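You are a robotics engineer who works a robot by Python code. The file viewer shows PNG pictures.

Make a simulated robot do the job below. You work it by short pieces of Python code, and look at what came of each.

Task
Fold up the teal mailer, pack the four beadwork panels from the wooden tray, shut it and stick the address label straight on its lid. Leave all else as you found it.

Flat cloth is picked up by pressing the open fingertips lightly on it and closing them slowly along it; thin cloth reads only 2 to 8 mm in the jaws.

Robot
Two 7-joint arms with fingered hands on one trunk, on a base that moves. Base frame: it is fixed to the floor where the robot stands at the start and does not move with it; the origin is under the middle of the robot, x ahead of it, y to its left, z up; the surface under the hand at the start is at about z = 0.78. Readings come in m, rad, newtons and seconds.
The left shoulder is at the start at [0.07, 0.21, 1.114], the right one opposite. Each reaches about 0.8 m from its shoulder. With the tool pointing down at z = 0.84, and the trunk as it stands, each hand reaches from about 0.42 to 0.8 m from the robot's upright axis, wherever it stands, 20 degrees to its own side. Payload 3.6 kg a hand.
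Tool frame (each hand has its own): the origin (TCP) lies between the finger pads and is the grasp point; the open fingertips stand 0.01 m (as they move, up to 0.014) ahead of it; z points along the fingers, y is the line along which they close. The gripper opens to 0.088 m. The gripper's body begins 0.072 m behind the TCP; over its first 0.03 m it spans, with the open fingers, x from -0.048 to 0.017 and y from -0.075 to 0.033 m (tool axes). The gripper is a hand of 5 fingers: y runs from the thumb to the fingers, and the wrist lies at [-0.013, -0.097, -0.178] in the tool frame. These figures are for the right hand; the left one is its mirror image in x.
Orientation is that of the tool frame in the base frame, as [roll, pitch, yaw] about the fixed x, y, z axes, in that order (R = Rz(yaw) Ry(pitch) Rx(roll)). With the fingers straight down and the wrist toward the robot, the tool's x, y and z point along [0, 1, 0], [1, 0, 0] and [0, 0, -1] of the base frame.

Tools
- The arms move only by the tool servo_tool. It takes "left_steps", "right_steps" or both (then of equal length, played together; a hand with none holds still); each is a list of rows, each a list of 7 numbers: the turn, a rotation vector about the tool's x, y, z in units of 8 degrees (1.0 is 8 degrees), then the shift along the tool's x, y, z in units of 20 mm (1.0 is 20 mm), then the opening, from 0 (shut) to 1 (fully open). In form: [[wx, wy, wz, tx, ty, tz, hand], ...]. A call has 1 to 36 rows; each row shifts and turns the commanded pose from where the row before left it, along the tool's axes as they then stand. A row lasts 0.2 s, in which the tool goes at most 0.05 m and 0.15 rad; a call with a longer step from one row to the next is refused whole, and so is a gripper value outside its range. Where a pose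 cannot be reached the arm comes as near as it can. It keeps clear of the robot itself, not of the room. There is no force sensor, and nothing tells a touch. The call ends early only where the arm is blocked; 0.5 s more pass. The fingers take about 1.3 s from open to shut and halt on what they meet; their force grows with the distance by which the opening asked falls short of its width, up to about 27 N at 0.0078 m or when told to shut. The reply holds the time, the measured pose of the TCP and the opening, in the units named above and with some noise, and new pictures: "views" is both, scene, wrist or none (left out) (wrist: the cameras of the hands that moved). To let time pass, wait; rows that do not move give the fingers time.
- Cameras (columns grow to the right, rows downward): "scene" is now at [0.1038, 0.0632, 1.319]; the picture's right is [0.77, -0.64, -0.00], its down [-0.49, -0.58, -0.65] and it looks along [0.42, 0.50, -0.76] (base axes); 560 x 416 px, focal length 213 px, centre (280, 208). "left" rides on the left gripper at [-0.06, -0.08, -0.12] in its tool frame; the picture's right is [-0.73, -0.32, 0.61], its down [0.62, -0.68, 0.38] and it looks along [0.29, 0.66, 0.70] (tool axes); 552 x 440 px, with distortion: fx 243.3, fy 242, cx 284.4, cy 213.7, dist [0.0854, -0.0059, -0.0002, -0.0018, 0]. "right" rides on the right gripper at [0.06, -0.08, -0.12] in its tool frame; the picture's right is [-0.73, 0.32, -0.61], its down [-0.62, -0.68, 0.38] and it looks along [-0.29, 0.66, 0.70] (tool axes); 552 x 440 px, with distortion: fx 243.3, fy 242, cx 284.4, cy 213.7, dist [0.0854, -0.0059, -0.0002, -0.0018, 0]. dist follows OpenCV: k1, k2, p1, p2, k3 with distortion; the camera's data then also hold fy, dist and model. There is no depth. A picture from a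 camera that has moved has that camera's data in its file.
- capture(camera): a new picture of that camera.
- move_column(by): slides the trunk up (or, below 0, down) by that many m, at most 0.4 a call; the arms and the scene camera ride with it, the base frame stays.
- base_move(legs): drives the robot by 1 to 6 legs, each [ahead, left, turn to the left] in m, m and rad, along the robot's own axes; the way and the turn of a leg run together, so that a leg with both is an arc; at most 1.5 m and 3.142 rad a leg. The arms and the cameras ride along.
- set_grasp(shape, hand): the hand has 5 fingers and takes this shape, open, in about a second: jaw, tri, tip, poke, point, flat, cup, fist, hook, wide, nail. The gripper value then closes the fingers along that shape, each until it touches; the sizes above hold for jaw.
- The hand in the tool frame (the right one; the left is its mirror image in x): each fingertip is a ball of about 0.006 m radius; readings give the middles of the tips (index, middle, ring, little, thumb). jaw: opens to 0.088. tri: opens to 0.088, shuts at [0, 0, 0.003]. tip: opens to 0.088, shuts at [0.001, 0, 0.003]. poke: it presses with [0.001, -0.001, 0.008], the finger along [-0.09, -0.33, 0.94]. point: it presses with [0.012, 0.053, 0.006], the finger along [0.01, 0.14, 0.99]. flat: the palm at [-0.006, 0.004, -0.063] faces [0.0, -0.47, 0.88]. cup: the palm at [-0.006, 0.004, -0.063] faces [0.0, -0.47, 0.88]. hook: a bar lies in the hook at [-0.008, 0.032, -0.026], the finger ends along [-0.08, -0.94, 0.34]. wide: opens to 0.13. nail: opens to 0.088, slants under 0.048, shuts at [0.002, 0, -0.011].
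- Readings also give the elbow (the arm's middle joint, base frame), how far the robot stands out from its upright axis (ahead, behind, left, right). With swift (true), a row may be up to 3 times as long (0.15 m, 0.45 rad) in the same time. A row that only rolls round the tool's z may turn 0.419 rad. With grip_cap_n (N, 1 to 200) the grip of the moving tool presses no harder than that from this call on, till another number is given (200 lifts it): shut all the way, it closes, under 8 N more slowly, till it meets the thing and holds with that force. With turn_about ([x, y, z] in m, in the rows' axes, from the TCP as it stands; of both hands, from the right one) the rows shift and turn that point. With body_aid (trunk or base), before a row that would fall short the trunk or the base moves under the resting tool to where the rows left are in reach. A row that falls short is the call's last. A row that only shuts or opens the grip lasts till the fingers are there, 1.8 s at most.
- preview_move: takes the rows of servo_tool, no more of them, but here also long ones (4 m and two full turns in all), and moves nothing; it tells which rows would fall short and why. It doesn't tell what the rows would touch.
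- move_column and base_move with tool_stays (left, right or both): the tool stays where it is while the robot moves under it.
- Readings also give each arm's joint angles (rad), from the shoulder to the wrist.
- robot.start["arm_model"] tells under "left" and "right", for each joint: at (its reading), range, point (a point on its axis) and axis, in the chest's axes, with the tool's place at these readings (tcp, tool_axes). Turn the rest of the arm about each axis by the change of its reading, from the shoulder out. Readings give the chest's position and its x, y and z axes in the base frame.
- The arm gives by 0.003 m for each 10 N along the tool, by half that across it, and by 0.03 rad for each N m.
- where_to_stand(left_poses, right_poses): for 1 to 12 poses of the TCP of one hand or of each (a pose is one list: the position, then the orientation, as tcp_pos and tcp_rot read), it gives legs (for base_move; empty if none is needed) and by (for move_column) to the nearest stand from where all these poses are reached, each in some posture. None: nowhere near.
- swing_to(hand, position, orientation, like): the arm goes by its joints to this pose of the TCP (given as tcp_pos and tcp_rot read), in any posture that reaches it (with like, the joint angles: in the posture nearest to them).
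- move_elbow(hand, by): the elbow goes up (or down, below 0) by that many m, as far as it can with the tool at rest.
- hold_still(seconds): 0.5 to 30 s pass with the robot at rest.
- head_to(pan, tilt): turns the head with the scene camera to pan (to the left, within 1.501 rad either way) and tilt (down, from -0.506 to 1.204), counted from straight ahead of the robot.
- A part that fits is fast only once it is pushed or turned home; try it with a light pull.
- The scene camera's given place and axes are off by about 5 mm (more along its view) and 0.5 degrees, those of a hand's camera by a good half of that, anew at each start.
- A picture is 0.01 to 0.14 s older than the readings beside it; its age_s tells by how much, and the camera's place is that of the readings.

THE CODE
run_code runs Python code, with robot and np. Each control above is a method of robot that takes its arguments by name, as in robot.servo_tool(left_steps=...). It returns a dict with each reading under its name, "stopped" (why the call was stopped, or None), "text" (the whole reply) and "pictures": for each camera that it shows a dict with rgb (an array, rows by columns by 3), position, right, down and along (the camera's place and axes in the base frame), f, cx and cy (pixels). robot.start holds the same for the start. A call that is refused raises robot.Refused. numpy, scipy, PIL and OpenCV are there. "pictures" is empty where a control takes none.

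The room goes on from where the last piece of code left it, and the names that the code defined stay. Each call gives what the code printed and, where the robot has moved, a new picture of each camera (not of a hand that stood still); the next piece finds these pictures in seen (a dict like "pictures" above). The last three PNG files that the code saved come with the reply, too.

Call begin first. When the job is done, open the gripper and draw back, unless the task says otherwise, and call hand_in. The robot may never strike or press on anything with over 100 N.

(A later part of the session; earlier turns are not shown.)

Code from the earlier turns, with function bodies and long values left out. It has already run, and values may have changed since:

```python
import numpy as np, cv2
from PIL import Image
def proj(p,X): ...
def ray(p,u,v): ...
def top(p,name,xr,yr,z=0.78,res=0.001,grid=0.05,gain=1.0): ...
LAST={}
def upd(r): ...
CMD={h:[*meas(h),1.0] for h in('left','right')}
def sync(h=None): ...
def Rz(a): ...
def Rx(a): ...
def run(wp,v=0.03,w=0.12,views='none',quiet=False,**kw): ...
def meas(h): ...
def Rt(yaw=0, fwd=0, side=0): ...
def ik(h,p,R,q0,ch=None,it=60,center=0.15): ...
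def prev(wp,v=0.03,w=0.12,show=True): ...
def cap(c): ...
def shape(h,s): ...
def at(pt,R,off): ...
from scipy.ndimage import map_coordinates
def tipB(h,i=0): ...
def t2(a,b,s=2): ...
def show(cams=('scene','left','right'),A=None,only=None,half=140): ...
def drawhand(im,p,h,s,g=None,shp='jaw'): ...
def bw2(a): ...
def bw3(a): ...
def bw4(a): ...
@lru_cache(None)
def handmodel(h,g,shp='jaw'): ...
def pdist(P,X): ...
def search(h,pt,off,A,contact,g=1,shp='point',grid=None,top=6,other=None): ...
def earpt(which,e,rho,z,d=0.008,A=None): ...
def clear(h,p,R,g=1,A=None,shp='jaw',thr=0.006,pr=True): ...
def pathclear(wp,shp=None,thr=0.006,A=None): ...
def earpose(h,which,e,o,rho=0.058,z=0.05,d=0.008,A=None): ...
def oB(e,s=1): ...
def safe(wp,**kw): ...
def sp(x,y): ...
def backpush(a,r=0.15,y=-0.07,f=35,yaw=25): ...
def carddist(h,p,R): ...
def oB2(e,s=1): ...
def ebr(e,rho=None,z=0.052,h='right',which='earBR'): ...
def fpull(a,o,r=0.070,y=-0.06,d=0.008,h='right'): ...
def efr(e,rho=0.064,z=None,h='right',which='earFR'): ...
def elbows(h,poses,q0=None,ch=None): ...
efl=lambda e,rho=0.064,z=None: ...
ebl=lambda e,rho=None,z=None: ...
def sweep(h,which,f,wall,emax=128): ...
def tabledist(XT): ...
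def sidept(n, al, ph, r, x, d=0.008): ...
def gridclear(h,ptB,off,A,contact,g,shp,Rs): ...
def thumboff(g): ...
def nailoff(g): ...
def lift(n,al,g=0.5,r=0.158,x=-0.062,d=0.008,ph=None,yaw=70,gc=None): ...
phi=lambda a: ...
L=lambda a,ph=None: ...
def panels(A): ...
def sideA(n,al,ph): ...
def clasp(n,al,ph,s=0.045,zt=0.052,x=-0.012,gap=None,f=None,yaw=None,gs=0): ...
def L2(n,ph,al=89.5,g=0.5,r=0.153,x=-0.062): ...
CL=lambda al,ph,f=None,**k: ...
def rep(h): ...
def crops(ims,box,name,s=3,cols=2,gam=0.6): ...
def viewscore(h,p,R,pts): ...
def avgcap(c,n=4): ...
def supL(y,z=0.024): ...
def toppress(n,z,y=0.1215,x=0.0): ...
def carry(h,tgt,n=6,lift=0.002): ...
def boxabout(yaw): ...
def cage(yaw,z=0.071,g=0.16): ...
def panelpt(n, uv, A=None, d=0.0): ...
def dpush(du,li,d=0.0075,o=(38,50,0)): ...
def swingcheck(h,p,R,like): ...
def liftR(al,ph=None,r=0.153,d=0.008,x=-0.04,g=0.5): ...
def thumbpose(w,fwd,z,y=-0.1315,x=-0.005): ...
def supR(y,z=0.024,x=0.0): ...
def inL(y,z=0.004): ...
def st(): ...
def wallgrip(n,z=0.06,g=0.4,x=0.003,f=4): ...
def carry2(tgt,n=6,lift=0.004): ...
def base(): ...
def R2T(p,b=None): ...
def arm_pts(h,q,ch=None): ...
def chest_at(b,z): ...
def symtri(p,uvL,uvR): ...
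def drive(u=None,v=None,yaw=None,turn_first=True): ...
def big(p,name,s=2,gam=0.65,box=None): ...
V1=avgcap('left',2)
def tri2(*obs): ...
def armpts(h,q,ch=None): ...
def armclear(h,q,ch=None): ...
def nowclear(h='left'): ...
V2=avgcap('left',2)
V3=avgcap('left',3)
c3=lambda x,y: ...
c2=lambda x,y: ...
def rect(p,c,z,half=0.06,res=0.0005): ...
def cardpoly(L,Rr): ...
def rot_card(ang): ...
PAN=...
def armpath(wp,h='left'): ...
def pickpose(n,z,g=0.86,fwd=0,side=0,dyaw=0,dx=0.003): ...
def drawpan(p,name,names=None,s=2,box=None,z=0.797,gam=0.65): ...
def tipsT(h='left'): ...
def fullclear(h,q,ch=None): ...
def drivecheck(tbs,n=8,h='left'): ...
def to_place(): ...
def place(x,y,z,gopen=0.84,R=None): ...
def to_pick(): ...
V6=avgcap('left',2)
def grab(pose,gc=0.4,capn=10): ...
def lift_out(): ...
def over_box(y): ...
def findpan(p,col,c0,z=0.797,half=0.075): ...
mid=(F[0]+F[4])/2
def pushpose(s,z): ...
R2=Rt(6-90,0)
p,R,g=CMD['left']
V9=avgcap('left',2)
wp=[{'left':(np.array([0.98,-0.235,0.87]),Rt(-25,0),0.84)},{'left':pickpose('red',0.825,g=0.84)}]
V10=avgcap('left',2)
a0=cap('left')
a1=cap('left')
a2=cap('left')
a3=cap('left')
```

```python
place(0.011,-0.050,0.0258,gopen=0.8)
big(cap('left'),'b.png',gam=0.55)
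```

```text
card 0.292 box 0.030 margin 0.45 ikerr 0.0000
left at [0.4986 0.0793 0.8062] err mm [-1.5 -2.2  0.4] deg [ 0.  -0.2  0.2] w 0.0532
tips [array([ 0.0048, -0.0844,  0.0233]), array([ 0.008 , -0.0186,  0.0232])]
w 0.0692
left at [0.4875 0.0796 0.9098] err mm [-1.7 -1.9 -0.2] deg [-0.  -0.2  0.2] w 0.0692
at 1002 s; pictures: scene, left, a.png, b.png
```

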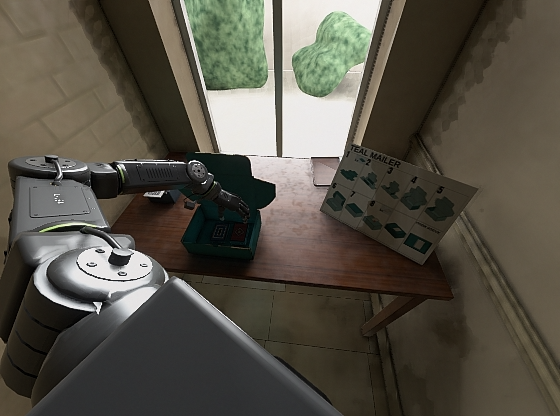

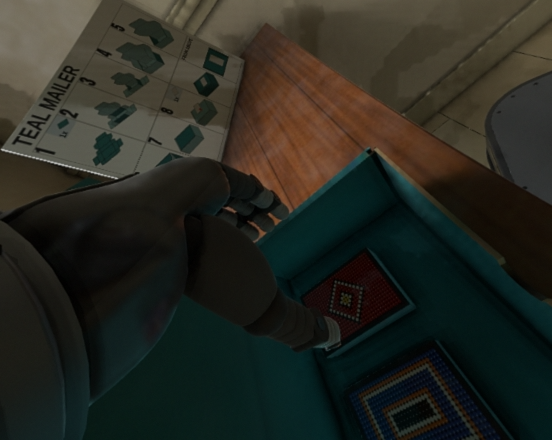

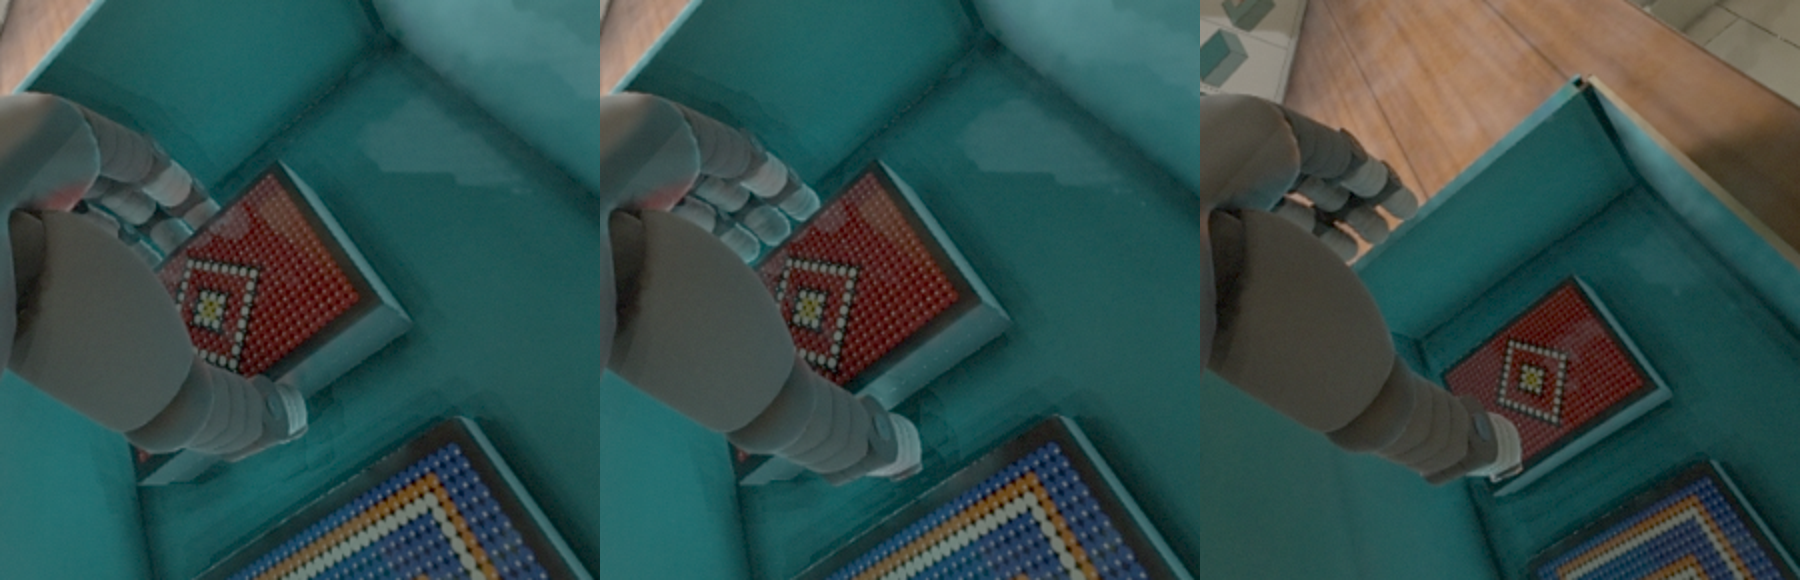

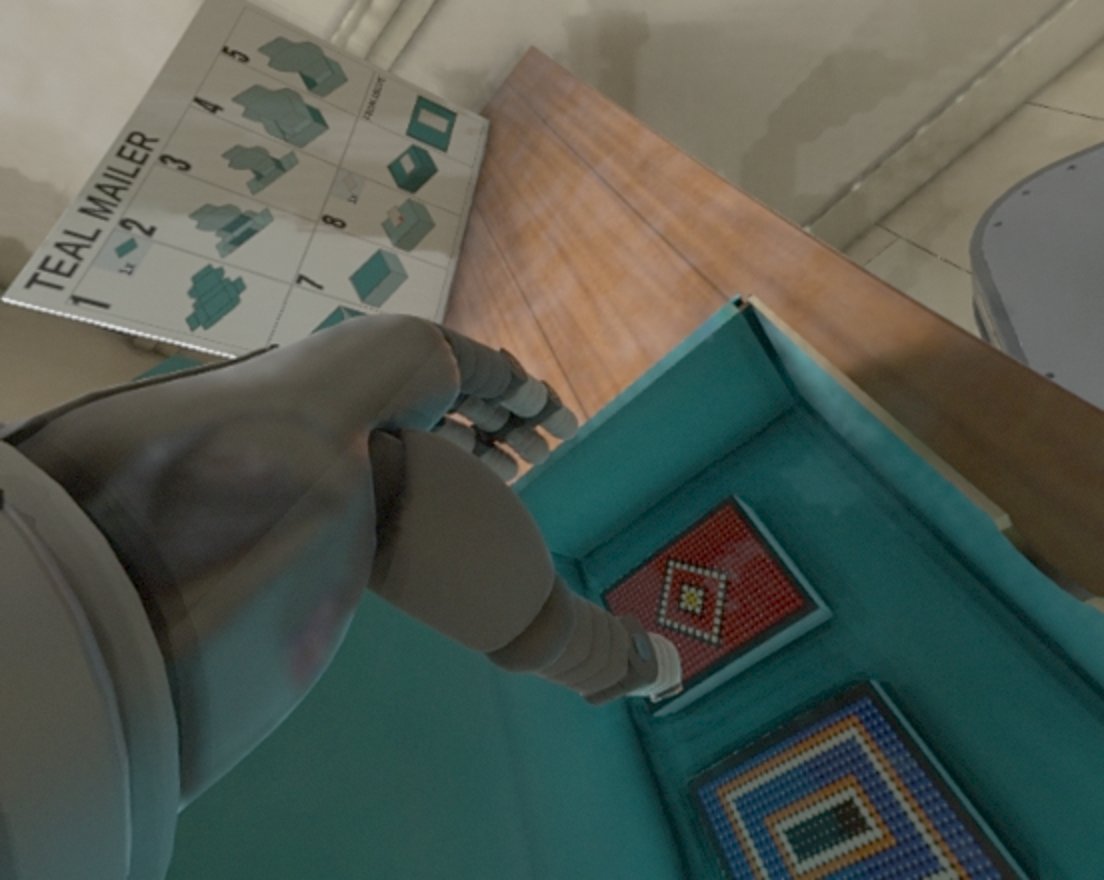

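```python
to_pick()
wp=[{'left':(np.array([0.97,-0.22,1.0]),Rt(-80,0),0.86)}]
armpath(wp);safe(wp)
r=upd(robot.move_column(by=-0.10));sync('left');sync('right');print(nowclear())
shape('left','tip')
run([{'left':(None,None,0.4),'n':3}],quiet=True);r=upd(robot.hold_still(seconds=0.6));F=np.array(LAST['left_fingertips']);print(F[[0,4]])
mid=(F[0]+F[4])/2;lev=np.degrees(np.arctan2(F[0][2]-F[4][2],F[0][1]-F[4][1]));print(lev)
Rg=Rt(-85,0,14)@Rx(-lev);print((Rg@(F[0]-F[4])))
def dragpose(P,z): return at([*P,z],Rg,mid),Rg,0.4
wp=[{'left':dragpose((1.016,-0.378),0.825)}]
armpath(wp+[{'left':dragpose((1.016,-0.378),0.80)},{'left':dragpose((0.975,-0.265),0.80)}]);safe(wp,v=0.025);print(nowclear(),tipsT()[[0,4]])
V11=avgcap('left',2);big(V11,'a.png');top(V11,'b.png',(0.92,1.09),(-0.45,-0.25),z=0.797,res=0.0003,gain=1.6,grid=0.02)
```

```text
card 0.352 box 0.066 margin 0.32 ikerr 0.0000
left at [0.4276 0.1936 1.0508] err mm [-2.2 -1.3  0.8] deg [ 0.4  0.1 -0.2] w 0.0741
drive to (np.float64(-0.07112137504251333), -0.15, np.float64(-28.16197243913529)) card 0.480 box 0.095
drive to (np.float64(-0.07112137504251333), -0.15, -60) card 0.222 box 0.046
drive to (0.246, -0.171, -60) card 0.083 box 0.070
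None [ -0.073  -0.149 -59.675]
drive None [  0.2    -0.17  -59.789] out [0.362, 0.267, 0.628, 0.499]
drive None [  0.245  -0.173 -59.445] out [0.361, 0.267, 0.626, 0.501]
card 0.092 box 0.138 margin 0.37 ikerr 0.0000
left at [ 0.9715 -0.2213  1.0009] err mm [ 1.5 -1.3  0.9] deg [-0.3  0.1 -0.5] w 0.0741
(0.164, 27, 0.05, 5)
[[-0.0001  0.0228  0.0025]
 [ 0.0003 -0.0241  0.002 ]]
0.6108060659020963
[ 3.70119524e-03 -4.67580131e-02 -9.67687582e-05]
card 0.075 box 0.043 margin 0.59 ikerr 0.0000
left at [ 1.0161 -0.3784  0.8278] err mm [0.7 0.3 0.6] deg [ 0.2  0.3 -0.5] w 0.0355
(0.083, 13, 0.09, 4) [[ 1.0181 -0.401   0.8247]
 [ 1.015  -0.3543  0.8258]]
at 1022 s; pictures: scene, right, left, a.png, b.png
```

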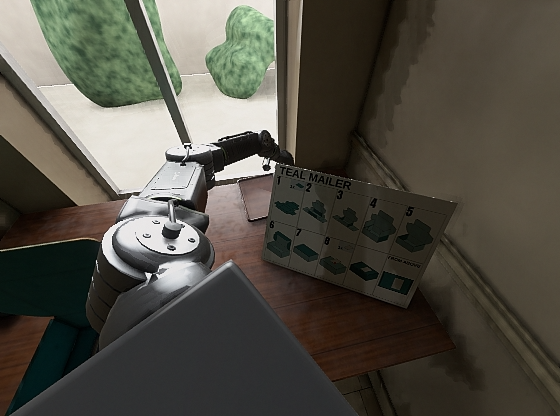

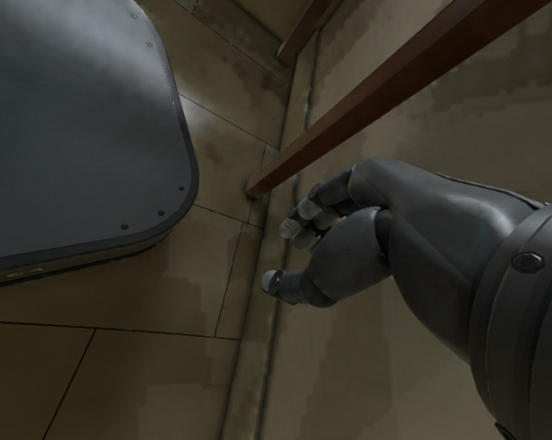

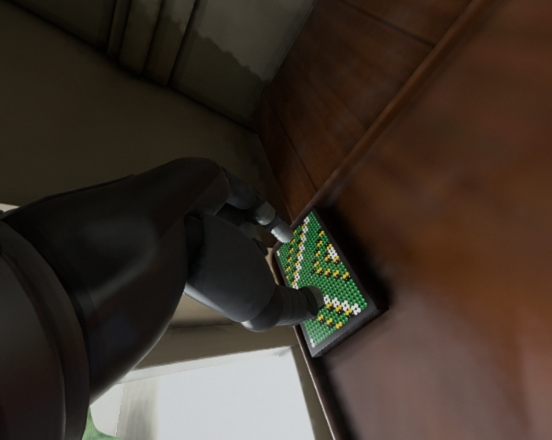

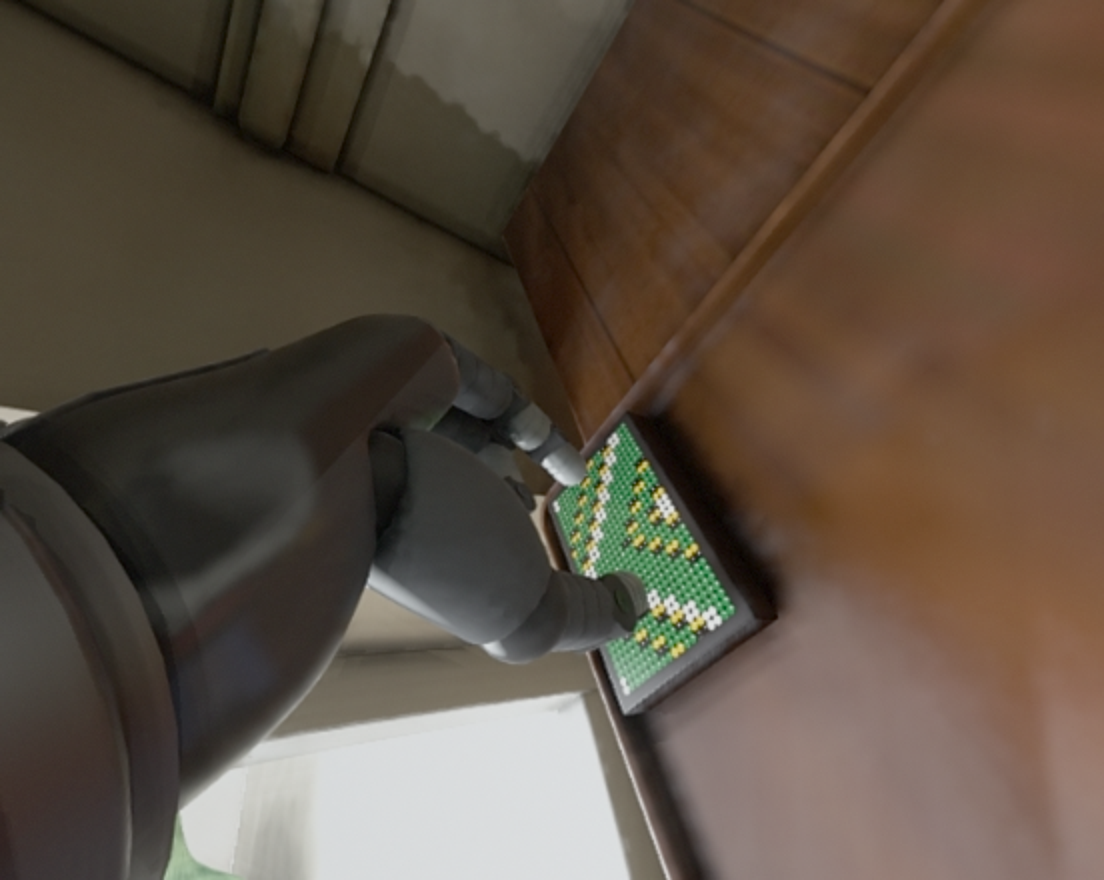

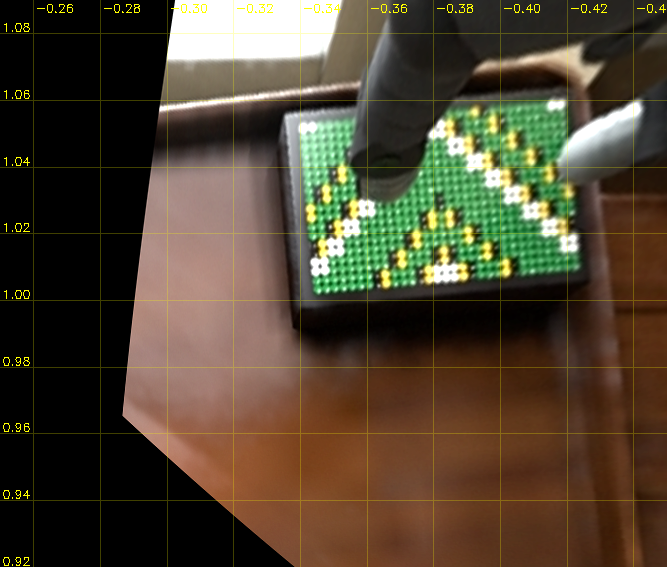

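```python
safe([{'left':dragpose((1.015,-0.378),0.806)},{'left':dragpose((1.015,-0.378),0.8005),'v':0.003}],v=0.015);print(tipsT()[[0,4]]);a0=cap('left')
safe([{'left':dragpose((0.995,-0.372),0.8005)}],v=0.004);print(tipsT()[[0,4]]);a1=cap('left')
A_=top(a0,None,(0.92,1.09),(-0.47,-0.27),z=0.797,res=0.0003,gain=1.6,grid=0.02);B_=top(a1,None,(0.92,1.09),(-0.47,-0.27),z=0.797,res=0.0003,gain=1.6,grid=0.02)
Image.fromarray(np.hstack([A_,B_])).save('a.png')
```

```text
left at [ 1.0138 -0.3789  0.8072] err mm [-0.7 -0.2  4.5] deg [ 0.2  0.1 -0.4] w 0.0349
[[ 1.0161 -0.4016  0.8045]
 [ 1.0141 -0.3544  0.8052]]
left at [ 0.9938 -0.3732  0.8062] err mm [-0.7 -0.5  3.5] deg [ 0.5 -0.1 -0.3] w 0.0353
[[ 0.9953 -0.3944  0.8035]
 [ 0.991  -0.3498  0.8042]]
at 1025 s; pictures: scene, left, a.png
```

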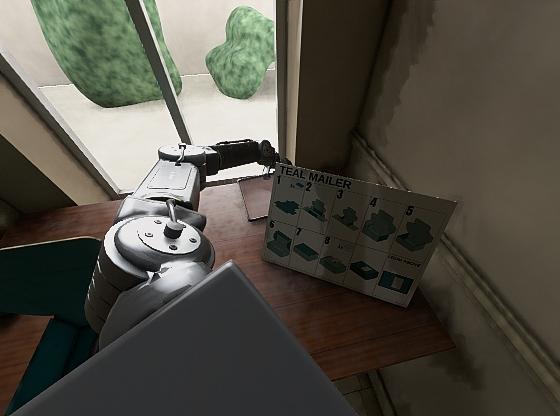

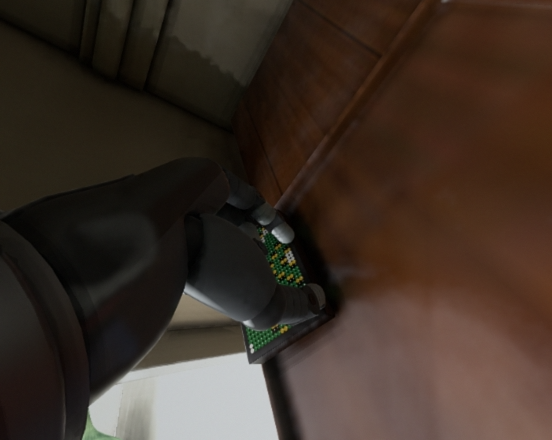

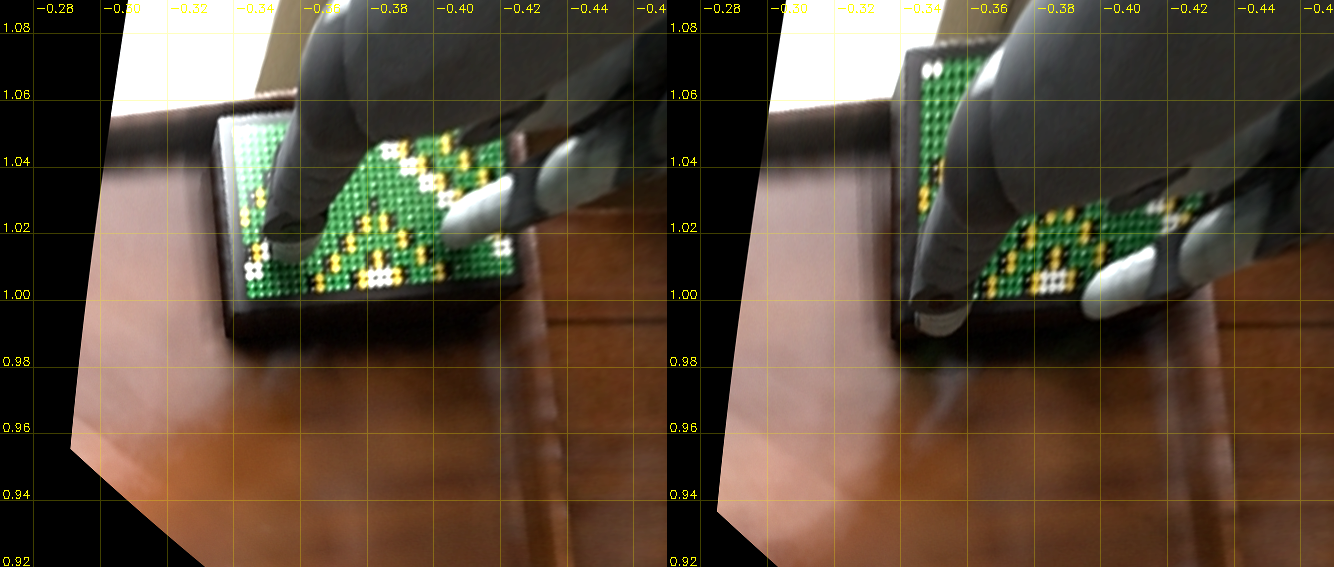

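```python
safe([{'left':dragpose((0.998,-0.373),0.804),'n':4},{'left':dragpose((1.001,-0.373),0.809),'n':4},{'left':dragpose((1.0,-0.373),0.83)}],v=0.006)
safe([{'left':dragpose((1.0,-0.33),0.87)}],v=0.02)
V12=avgcap('left',2);big(V12,'b.png');top(V12,'a.png',(0.92,1.09),(-0.47,-0.27),z=0.798,res=0.0002,gain=1.6,grid=0.02)
```

```text
left at [ 0.9991 -0.3735  0.8312] err mm [-0.3  0.2 -1. ] deg [ 0.3  0.2 -0.4] w 0.0347
left at [ 0.9978 -0.3304  0.8722] err mm [-1.7  0.3  0. ] deg [ 0.2 -0.1 -0.3] w 0.0347
at 1029 s; pictures: scene, left, b.png, a.png
```

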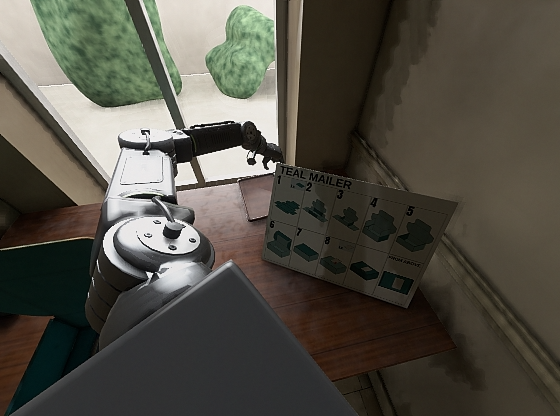

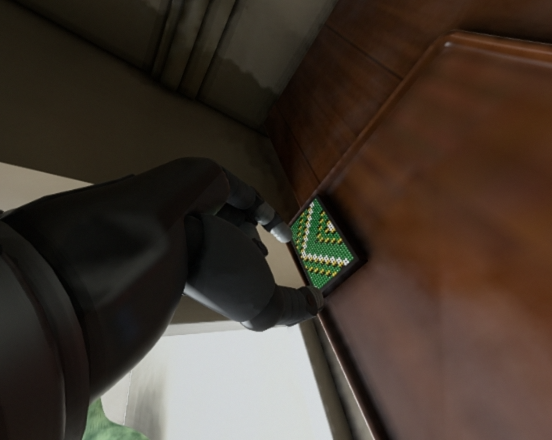

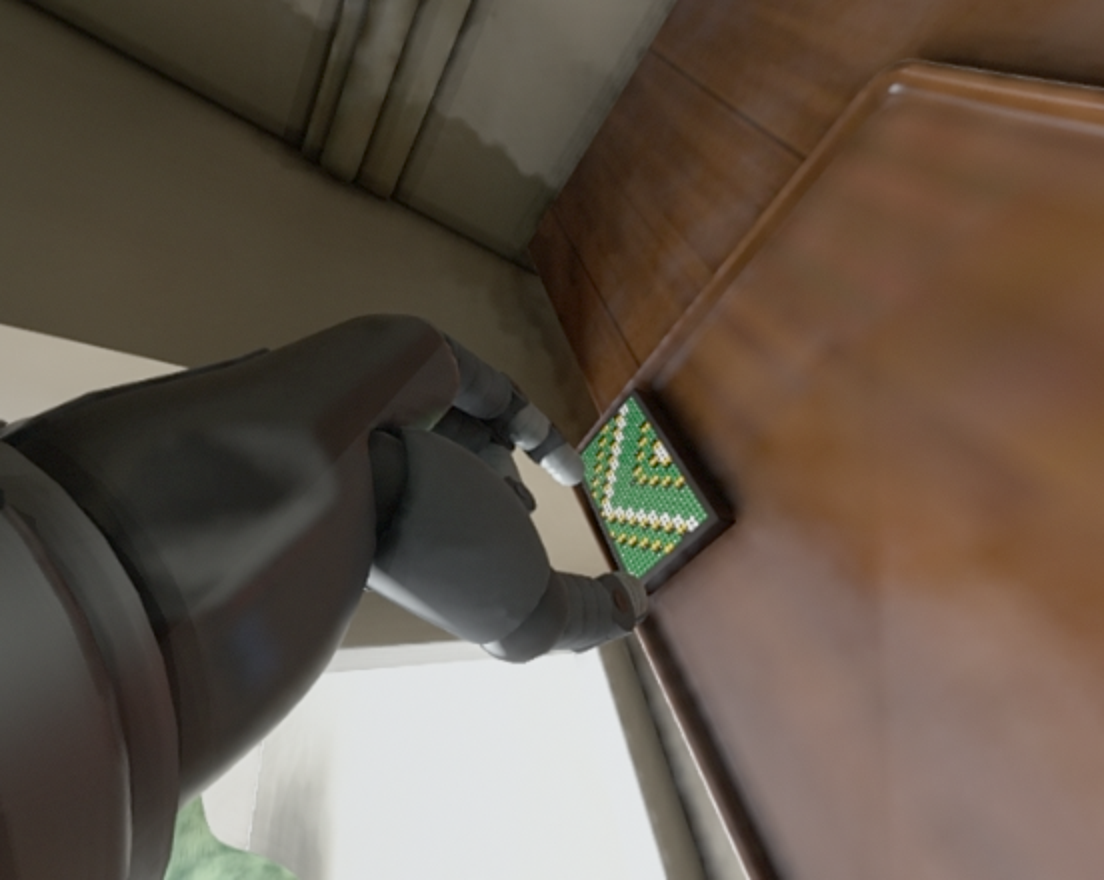

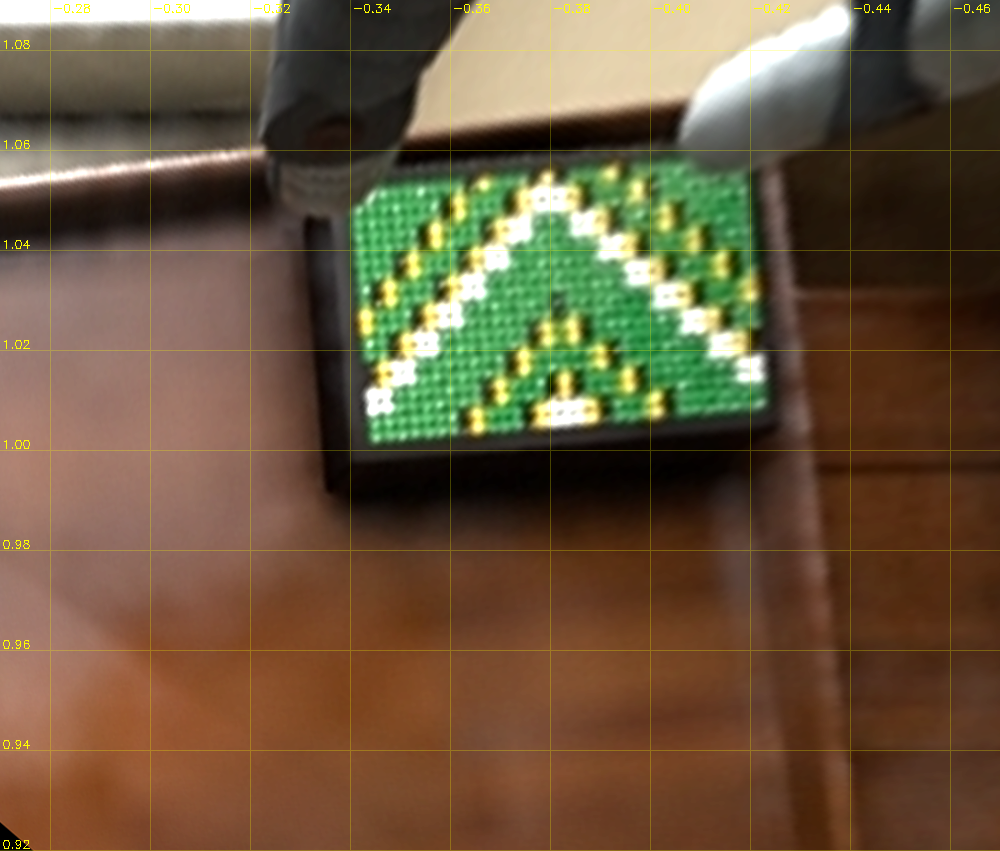

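```python
def vline(obs):
    A=[];b_=[]
    for p,u,v in obs:
        o,d=ray(p,u,v);n=np.array([-d[1],d[0]]);n/=np.linalg.norm(n);A.append(n);b_.append(n@o[:2])
    x=np.linalg.lstsq(np.array(A),np.array(b_),rcond=None)[0];return np.round(x,3),np.round(np.array(A)@x-b_,4)
print('pillar edge',vline([(V9,250,39),(V9,316,124),(V10,479,20),(V2,100,75),(V3,100,100),(V6,520,20)][:5]))
for z in (0.792,0.795,0.798,0.801,0.804):
    out=[]
    for V in (V1,V2,V3,V6,V9,V10,V12):
        us=np.arange(1.035,1.08,0.0003);prof=0
        for v in np.arange(-0.315,-0.295,0.002):
            uv=proj(V,np.stack([us+(-0.305-v)*0.115,np.full_like(us,v),np.full_like(us,z)],1));prof=prof+map_coordinates(np.asarray(V['rgb'],float).sum(-1),[uv[:,1],uv[:,0]],order=1)
        g=np.gradient(prof);out.append(us[g.argmax()])
    print(z,np.round(out,4),round(np.std(out[1:]),4))
```

```text
pillar edge (array([ 1.076, -0.437]), array([ 0.003 ,  0.0023,  0.0003,  0.0018, -0.0073]))
0.792 [1.0383 1.0596 1.0611 1.0656 1.0617 1.0629 1.0617] 0.0018
0.795 [1.0368 1.0587 1.0599 1.0629 1.0596 1.0596 1.059 ] 0.0014
0.798 [1.0359 1.0581 1.0584 1.0605 1.0572 1.0566 1.0566] 0.0013
0.801 [1.035  1.0569 1.0569 1.0578 1.0551 1.0533 1.0542] 0.0016
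0.804 [1.0653 1.056  1.0554 1.0551 1.053  1.0503 1.0518] 0.0021
at 1029 s; pictures: none, as the robot has not moved
```

```python
Rg=Rt(-85.5,0,20)@Rx(-lev)
wp=[{'left':dragpose((1.064,-0.370),0.83)},{'left':dragpose((1.064,-0.370),0.812)}]
armpath(wp+[{'left':dragpose((1.064,-0.370),0.80)}])
S_,N_=handmodel('left',0.4,'tip');p,R,g=dragpose((1.064,-0.370),0.80);X=p+S_[:,:3]@R.T
print('pillar clear',np.min(np.hypot(np.maximum(1.076-X[:,0],0),np.maximum(X[:,1]+0.437,0))-S_[:,3]))
safe(wp,v=0.015);print(tipsT()[[0,4]],nowclear())
V13=avgcap('left',2);top(V13,'a.png',(0.96,1.10),(-0.45,-0.29),z=0.798,res=0.0002,gain=1.6,grid=0.02);big(V13,'b.png',4,0.6,(200,170,400,370))
```

```text
card 0.035 box 0.075 margin 0.13 ikerr 0.0031
pillar clear 0.014959067606138972
left at [ 1.0617 -0.3715  0.8144] err mm [-1.5 -0.8  0.3] deg [ 0.3 -0.2  0. ] w 0.0347
[[ 1.0652 -0.3949  0.8114]
 [ 1.0608 -0.3486  0.8124]] (0.064, 12, 0.102, 5)
at 1032 s; pictures: scene, left, a.png, b.png
```

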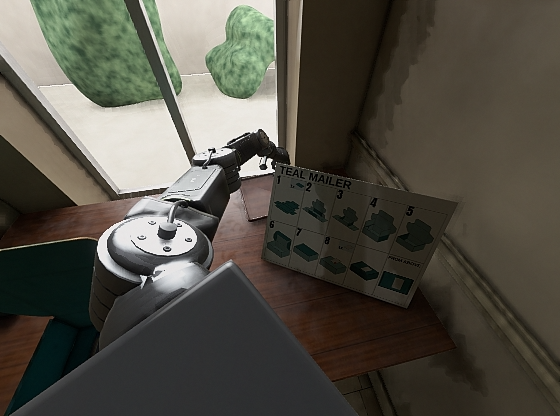

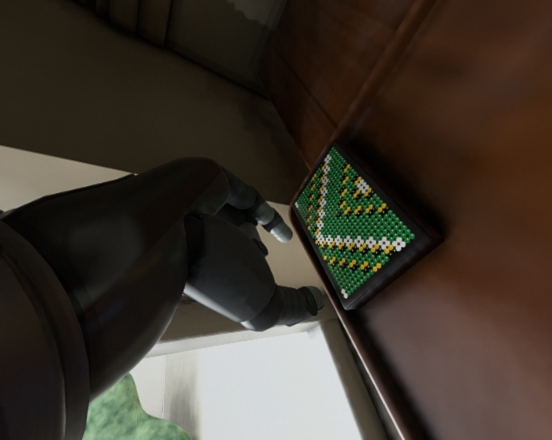

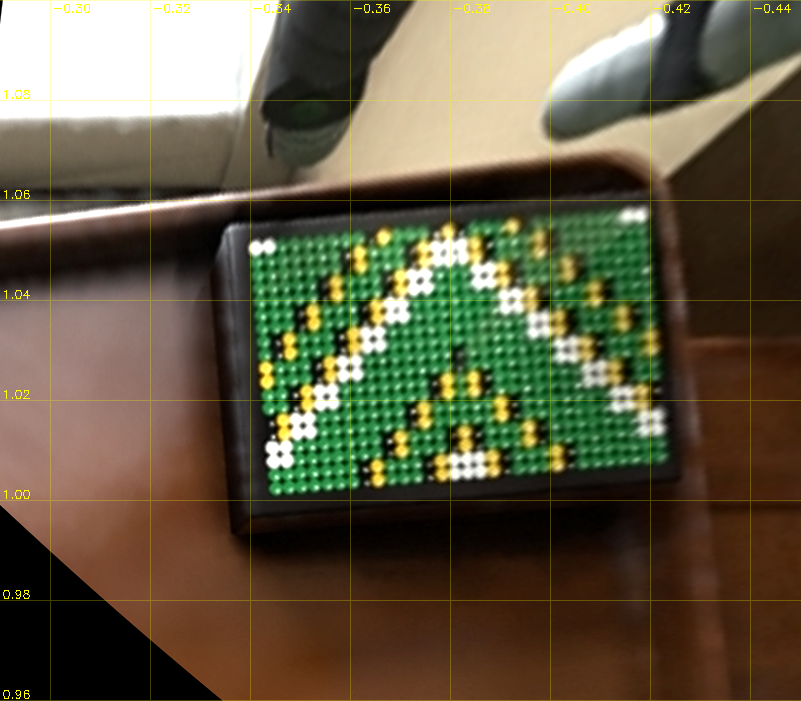

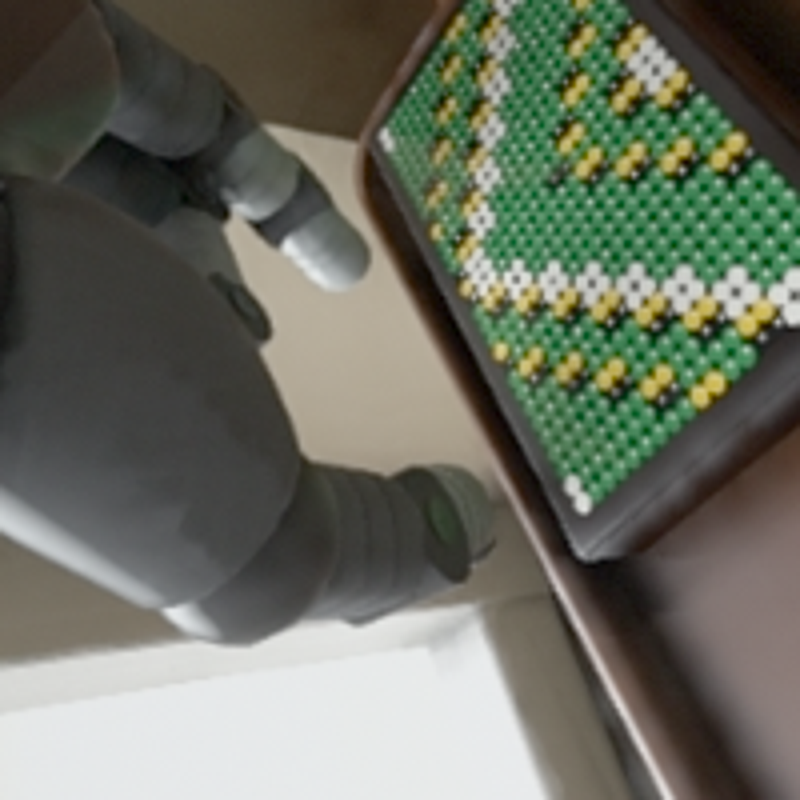

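```python
safe([{'left':dragpose((1.0635,-0.370),0.801)}],v=0.004);print(tipsT()[[0,4]]);a0=cap('left')
safe([{'left':dragpose((1.059,-0.3703),0.8003)},{'left':dragpose((1.054,-0.3706),0.798)},{'left':dragpose((1.045,-0.371),0.7955)}],v=0.003);print(tipsT()[[0,4]]);a1=cap('left')
A_=top(a0,None,(0.92,1.09),(-0.47,-0.27),z=0.798,res=0.0003,gain=1.6,grid=0.02);B_=top(a1,None,(0.92,1.09),(-0.47,-0.27),z=0.798,res=0.0003,gain=1.6,grid=0.02)
Image.fromarray(np.hstack([A_,B_])).save('a.png')
```

```text
left at [ 1.0617 -0.3709  0.8047] err mm [-1.  -0.2  1.6] deg [ 0.3 -0.1 -0.1] w 0.035
[[ 1.0652 -0.3943  0.8017]
 [ 1.0613 -0.3471  0.8034]]
left at [ 1.0451 -0.3706  0.7976] err mm [0.9 1.1 0. ] deg [ 0.3 -0.2  0. ] w 0.0361
[[ 1.0487 -0.394   0.7946]
 [ 1.044  -0.3456  0.7955]]
at 1034 s; pictures: scene, left, a.png
```

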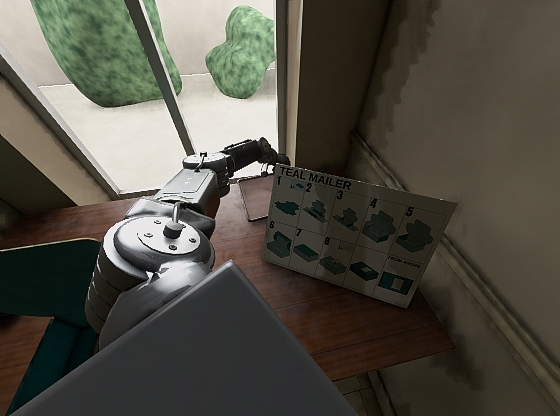

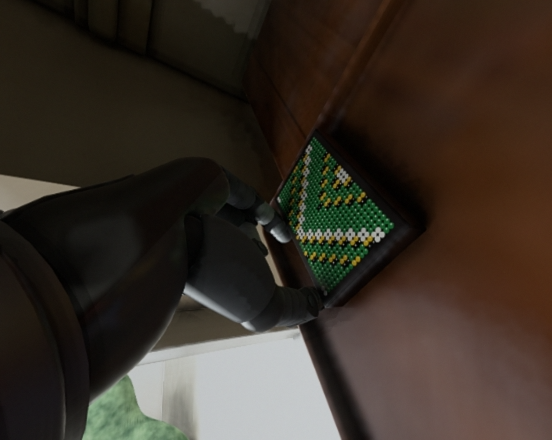

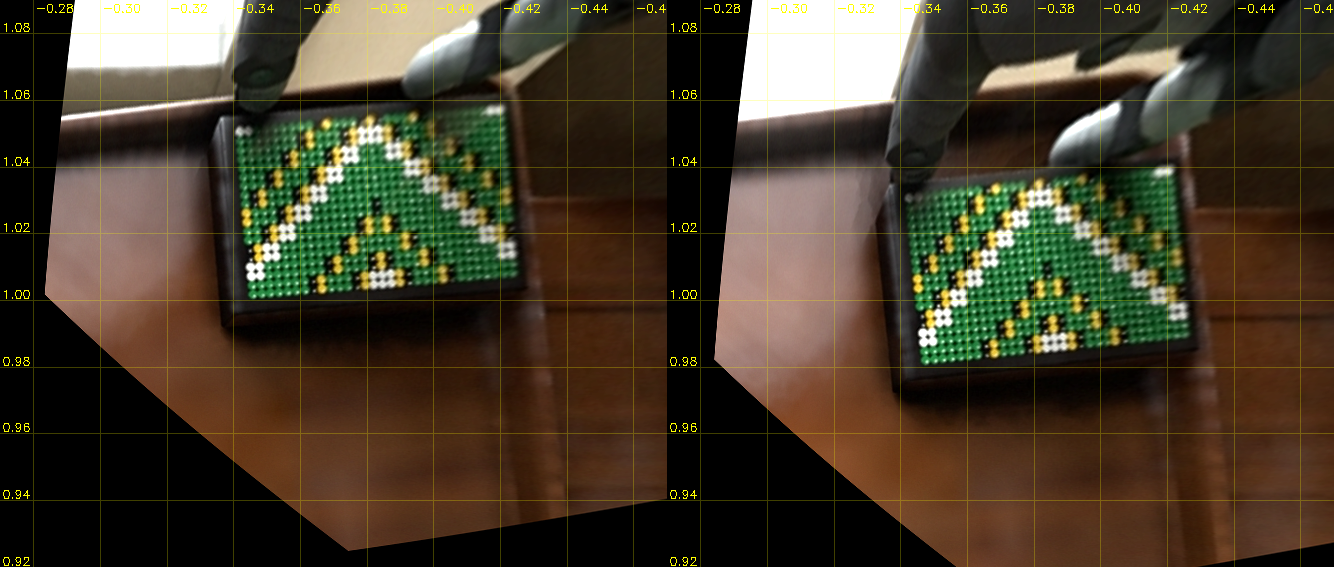

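```python
def pusher(c,yaw,side):
    R=Rt(yaw-91.5,0,side)@Rx(-lev);P=np.array([*c,0.7958])+Rz(yaw)@np.array([0.0358,0.0085,0]);return at(P,R,mid),R,0.4
path=[((1.008,-0.383),6,20),((0.996,-0.378),2,17),((0.984,-0.370),-10,14),((0.973,-0.359),-24,12),((0.965,-0.344),-38,10)]
print(np.round(pusher(*path[0])[0]-CMD['left'][0],4))
wp=[{'left':pusher(*x)} for x in path[1:]]
armpath(wp);print(prev(wp))
for P,y in [((0.965,-0.344),-38),((0.973,-0.359),-24)]:
    for z in (1.16,1.19,1.22):
        ch=chest_at(base(),z);q,e,mg,el=ik('left',[*P,0.793],Rt(y,0,0),np.array([0.9,1.3,-1.5,1.4,1.4,-0.7,0.7]),ch,it=60);print(P,y,z,round(e,3),round(mg,2),armclear('left',q,ch))
```

```text
[-0.0023  0.0002  0.0003]
card 0.029 box 0.090 margin 0.00 ikerr 0.0388
left hand would fall short: row 4, 5, 6, 7, 8, 9 (row 4: the arm is stretched; short by 0.003 m and 0.087 rad; no clear posture reaches the last pose from here; it does with the base 0.071 m ahead and 0.071 to the left; it does with the tool turned by [0.227, -0.471, 0.07] rad about the base axes; with body_aid the robot looks for a place from which the rows are in reach)
False
(0.965, -0.344) -38 1.16 0.0 0.84 (0.066, 15, 0.059, 5)
(0.965, -0.344) -38 1.19 0.0 0.9 (0.063, 15, 0.072, 5)
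(0.965, -0.344) -38 1.22 0.0 0.97 (0.06, 15, 0.087, 5)
(0.973, -0.359) -24 1.16 0.0 0.67 (0.042, 15, 0.071, 5)
(0.973, -0.359) -24 1.19 0.0 0.73 (0.039, 15, 0.083, 5)
(0.973, -0.359) -24 1.22 0.0 0.79 (0.036, 15, 0.096, 5)
at 1034 s; pictures: scene
```

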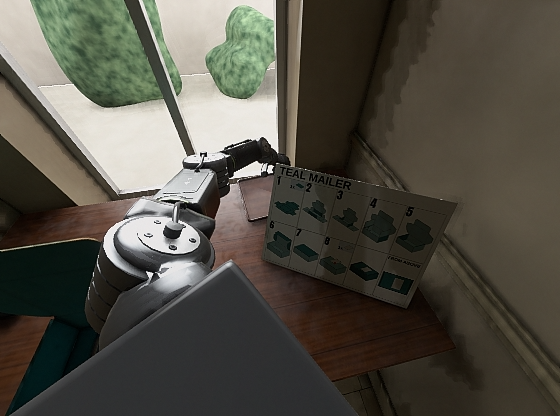

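```python
for sd in (24,28,32):
    path=[((0.996,-0.378),2,22),((0.984,-0.370),-10,sd-2),((0.974,-0.360),-22,sd),((0.966,-0.348),-33,sd)]
    wp=[{'left':pusher(*x)} for x in path]
    armpath(wp);ok=prev(wp,0.01,0.05);print(sd,ok)
    if ok: break
```

```text
card 0.068 box 0.083 margin 0.26 ikerr 0.0000
24 True
at 1034 s; pictures: scene
```

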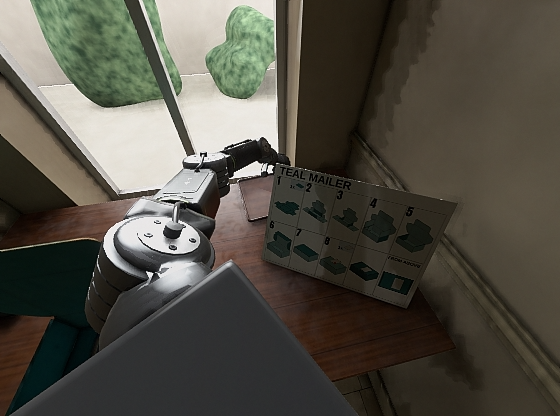

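```python
safe(wp,v=0.006,w=0.05);print(tipsT()[[0,4]])
p,R,g=CMD['left'];d=Rz(-33)@np.array([0.006,0,0])
safe([{'left':(p+d,R,g)},{'left':(p+d+[0,0,0.04],R,g)},{'left':(np.array([0.98,-0.29,0.87]),Rt(-60,0),g)}],v=0.02)
shape('left','jaw');print(nowclear())
V14=avgcap('left',2);big(V14,'b.png');top(V14,'a.png',(0.88,1.08),(-0.47,-0.25),z=0.798,res=0.00025,gain=1.6,grid=0.02)
P,a=findpan(V14,'green',(0.965,-0.35),0.798)
```

```text
left at [ 1.002  -0.3598  0.7983] err mm [2.5 0.5 0.5] deg [-0.  -0.  -0.2] w 0.0361
[[ 0.9901 -0.3803  0.7956]
 [ 1.017  -0.3398  0.7961]]
left at [ 0.9808 -0.2889  0.871 ] err mm [0.8 1.1 1. ] deg [ 0.  -0.1 -0.1] w 0.0361
(0.092, 27, 0.051, 5)
green 0.953 -0.366 short-axis yaw -7.7 size 54.1 82.6
at 1043 s; pictures: scene, left, b.png, a.png
```

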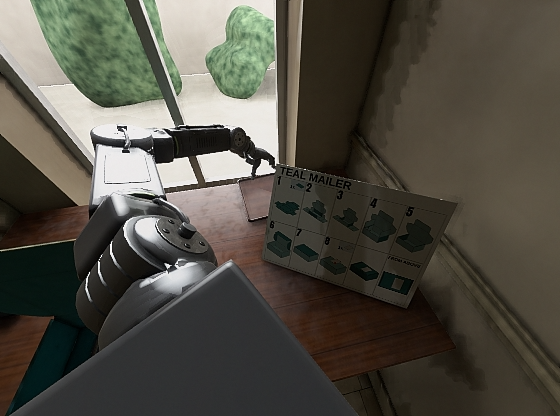

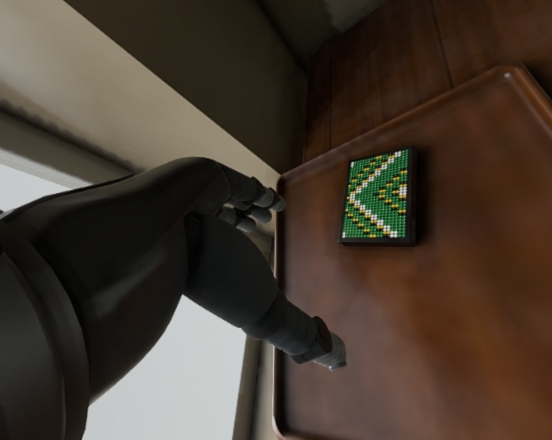

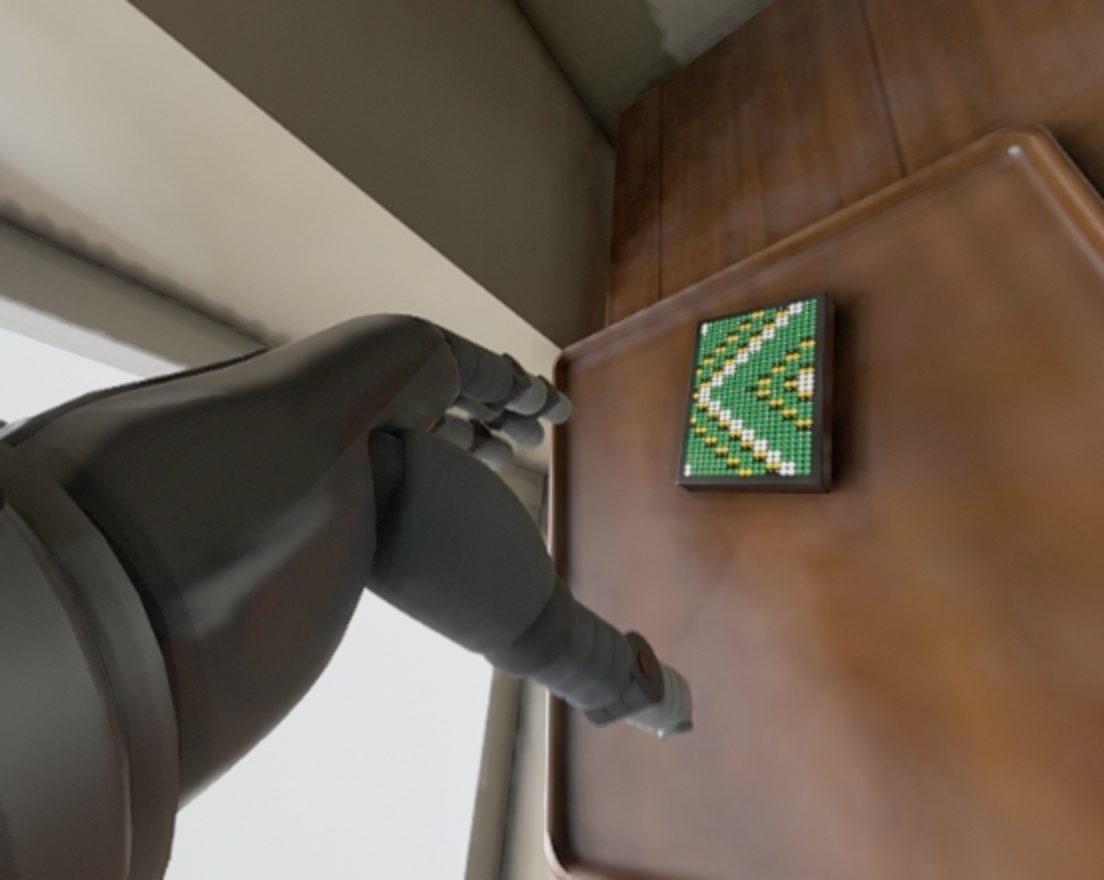

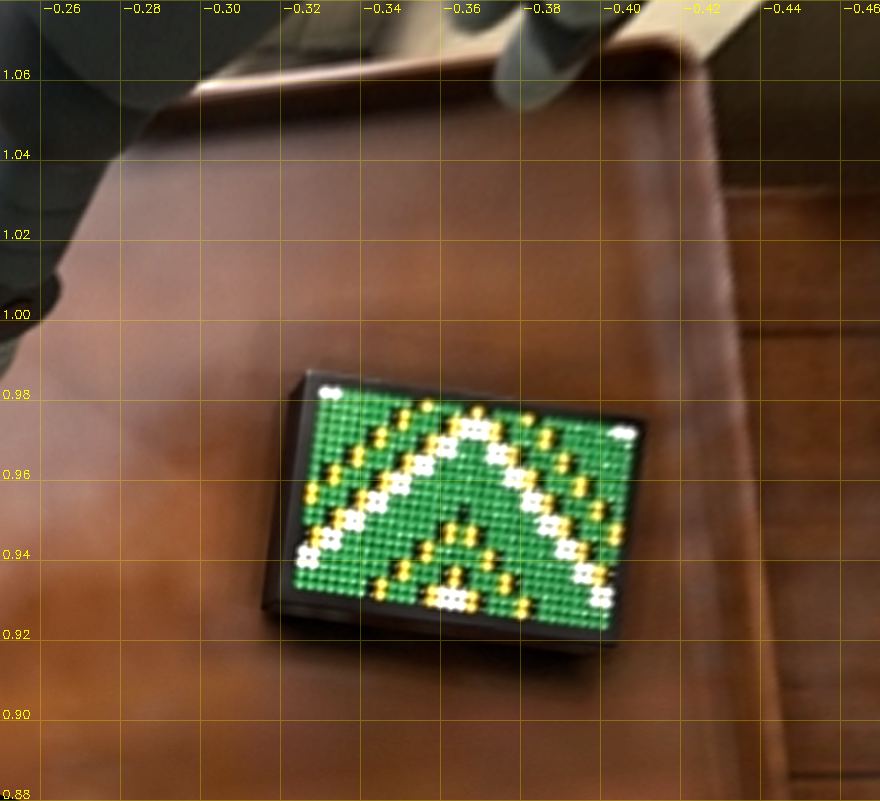

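```python
run([{'left':(None,None,0.9),'n':2}],quiet=True);r=upd(robot.hold_still(seconds=0.5));F=np.array(LAST['left_fingertips']);print(F)
fm=F[:3].mean(0);fm[2]=F[:2,2].max()
def puller(c,yaw,gap,z=0.7945):
    R=Rt(yaw-90,-13,0);P=np.array([*c,z])+Rz(yaw)@np.array([0,-(0.049+gap),0]);return at(P,R,fm),R,0.9
wp=[{'left':puller((0.953,-0.366),-7.7,0.004,0.83)},{'left':puller((0.953,-0.366),-7.7,0.004,0.808)}]
wp2=[{'left':puller((0.953,-0.366),-7.7,0.004),'v':0.004},{'left':puller((0.958,-0.33),-7.7,0.0)},{'left':puller((0.966,-0.262),-7.7,0.0)}]
armpath(wp+wp2);print(prev(wp+wp2));safe(wp,v=0.02);print(tipsT())
V15=avgcap('left',2);top(V15,'a.png',(0.88,1.04),(-0.47,-0.29),z=0.798,res=0.00025,gain=1.6,grid=0.02)
```

```text
[[-0.0051  0.0452  0.0031]
 [ 0.009   0.0464  0.0034]
 [ 0.0228  0.0452 -0.0005]
 [ 0.0361  0.0446 -0.0152]
 [-0.0007 -0.046   0.0038]]
card 0.051 box 0.054 margin 0.27 ikerr 0.0000
True
left at [ 0.9429 -0.3726  0.8215] err mm [-0.   1.4 -0.1] deg [ 0.4  0.2 -0.4] w 0.0795
[[ 0.9317 -0.4148  0.808 ]
 [ 0.9455 -0.4178  0.8074]
 [ 0.9592 -0.4195  0.8114]
 [ 0.9721 -0.4242  0.8258]
 [ 0.9486 -0.3274  0.8285]]
at 1048 s; pictures: scene, left, a.png
```

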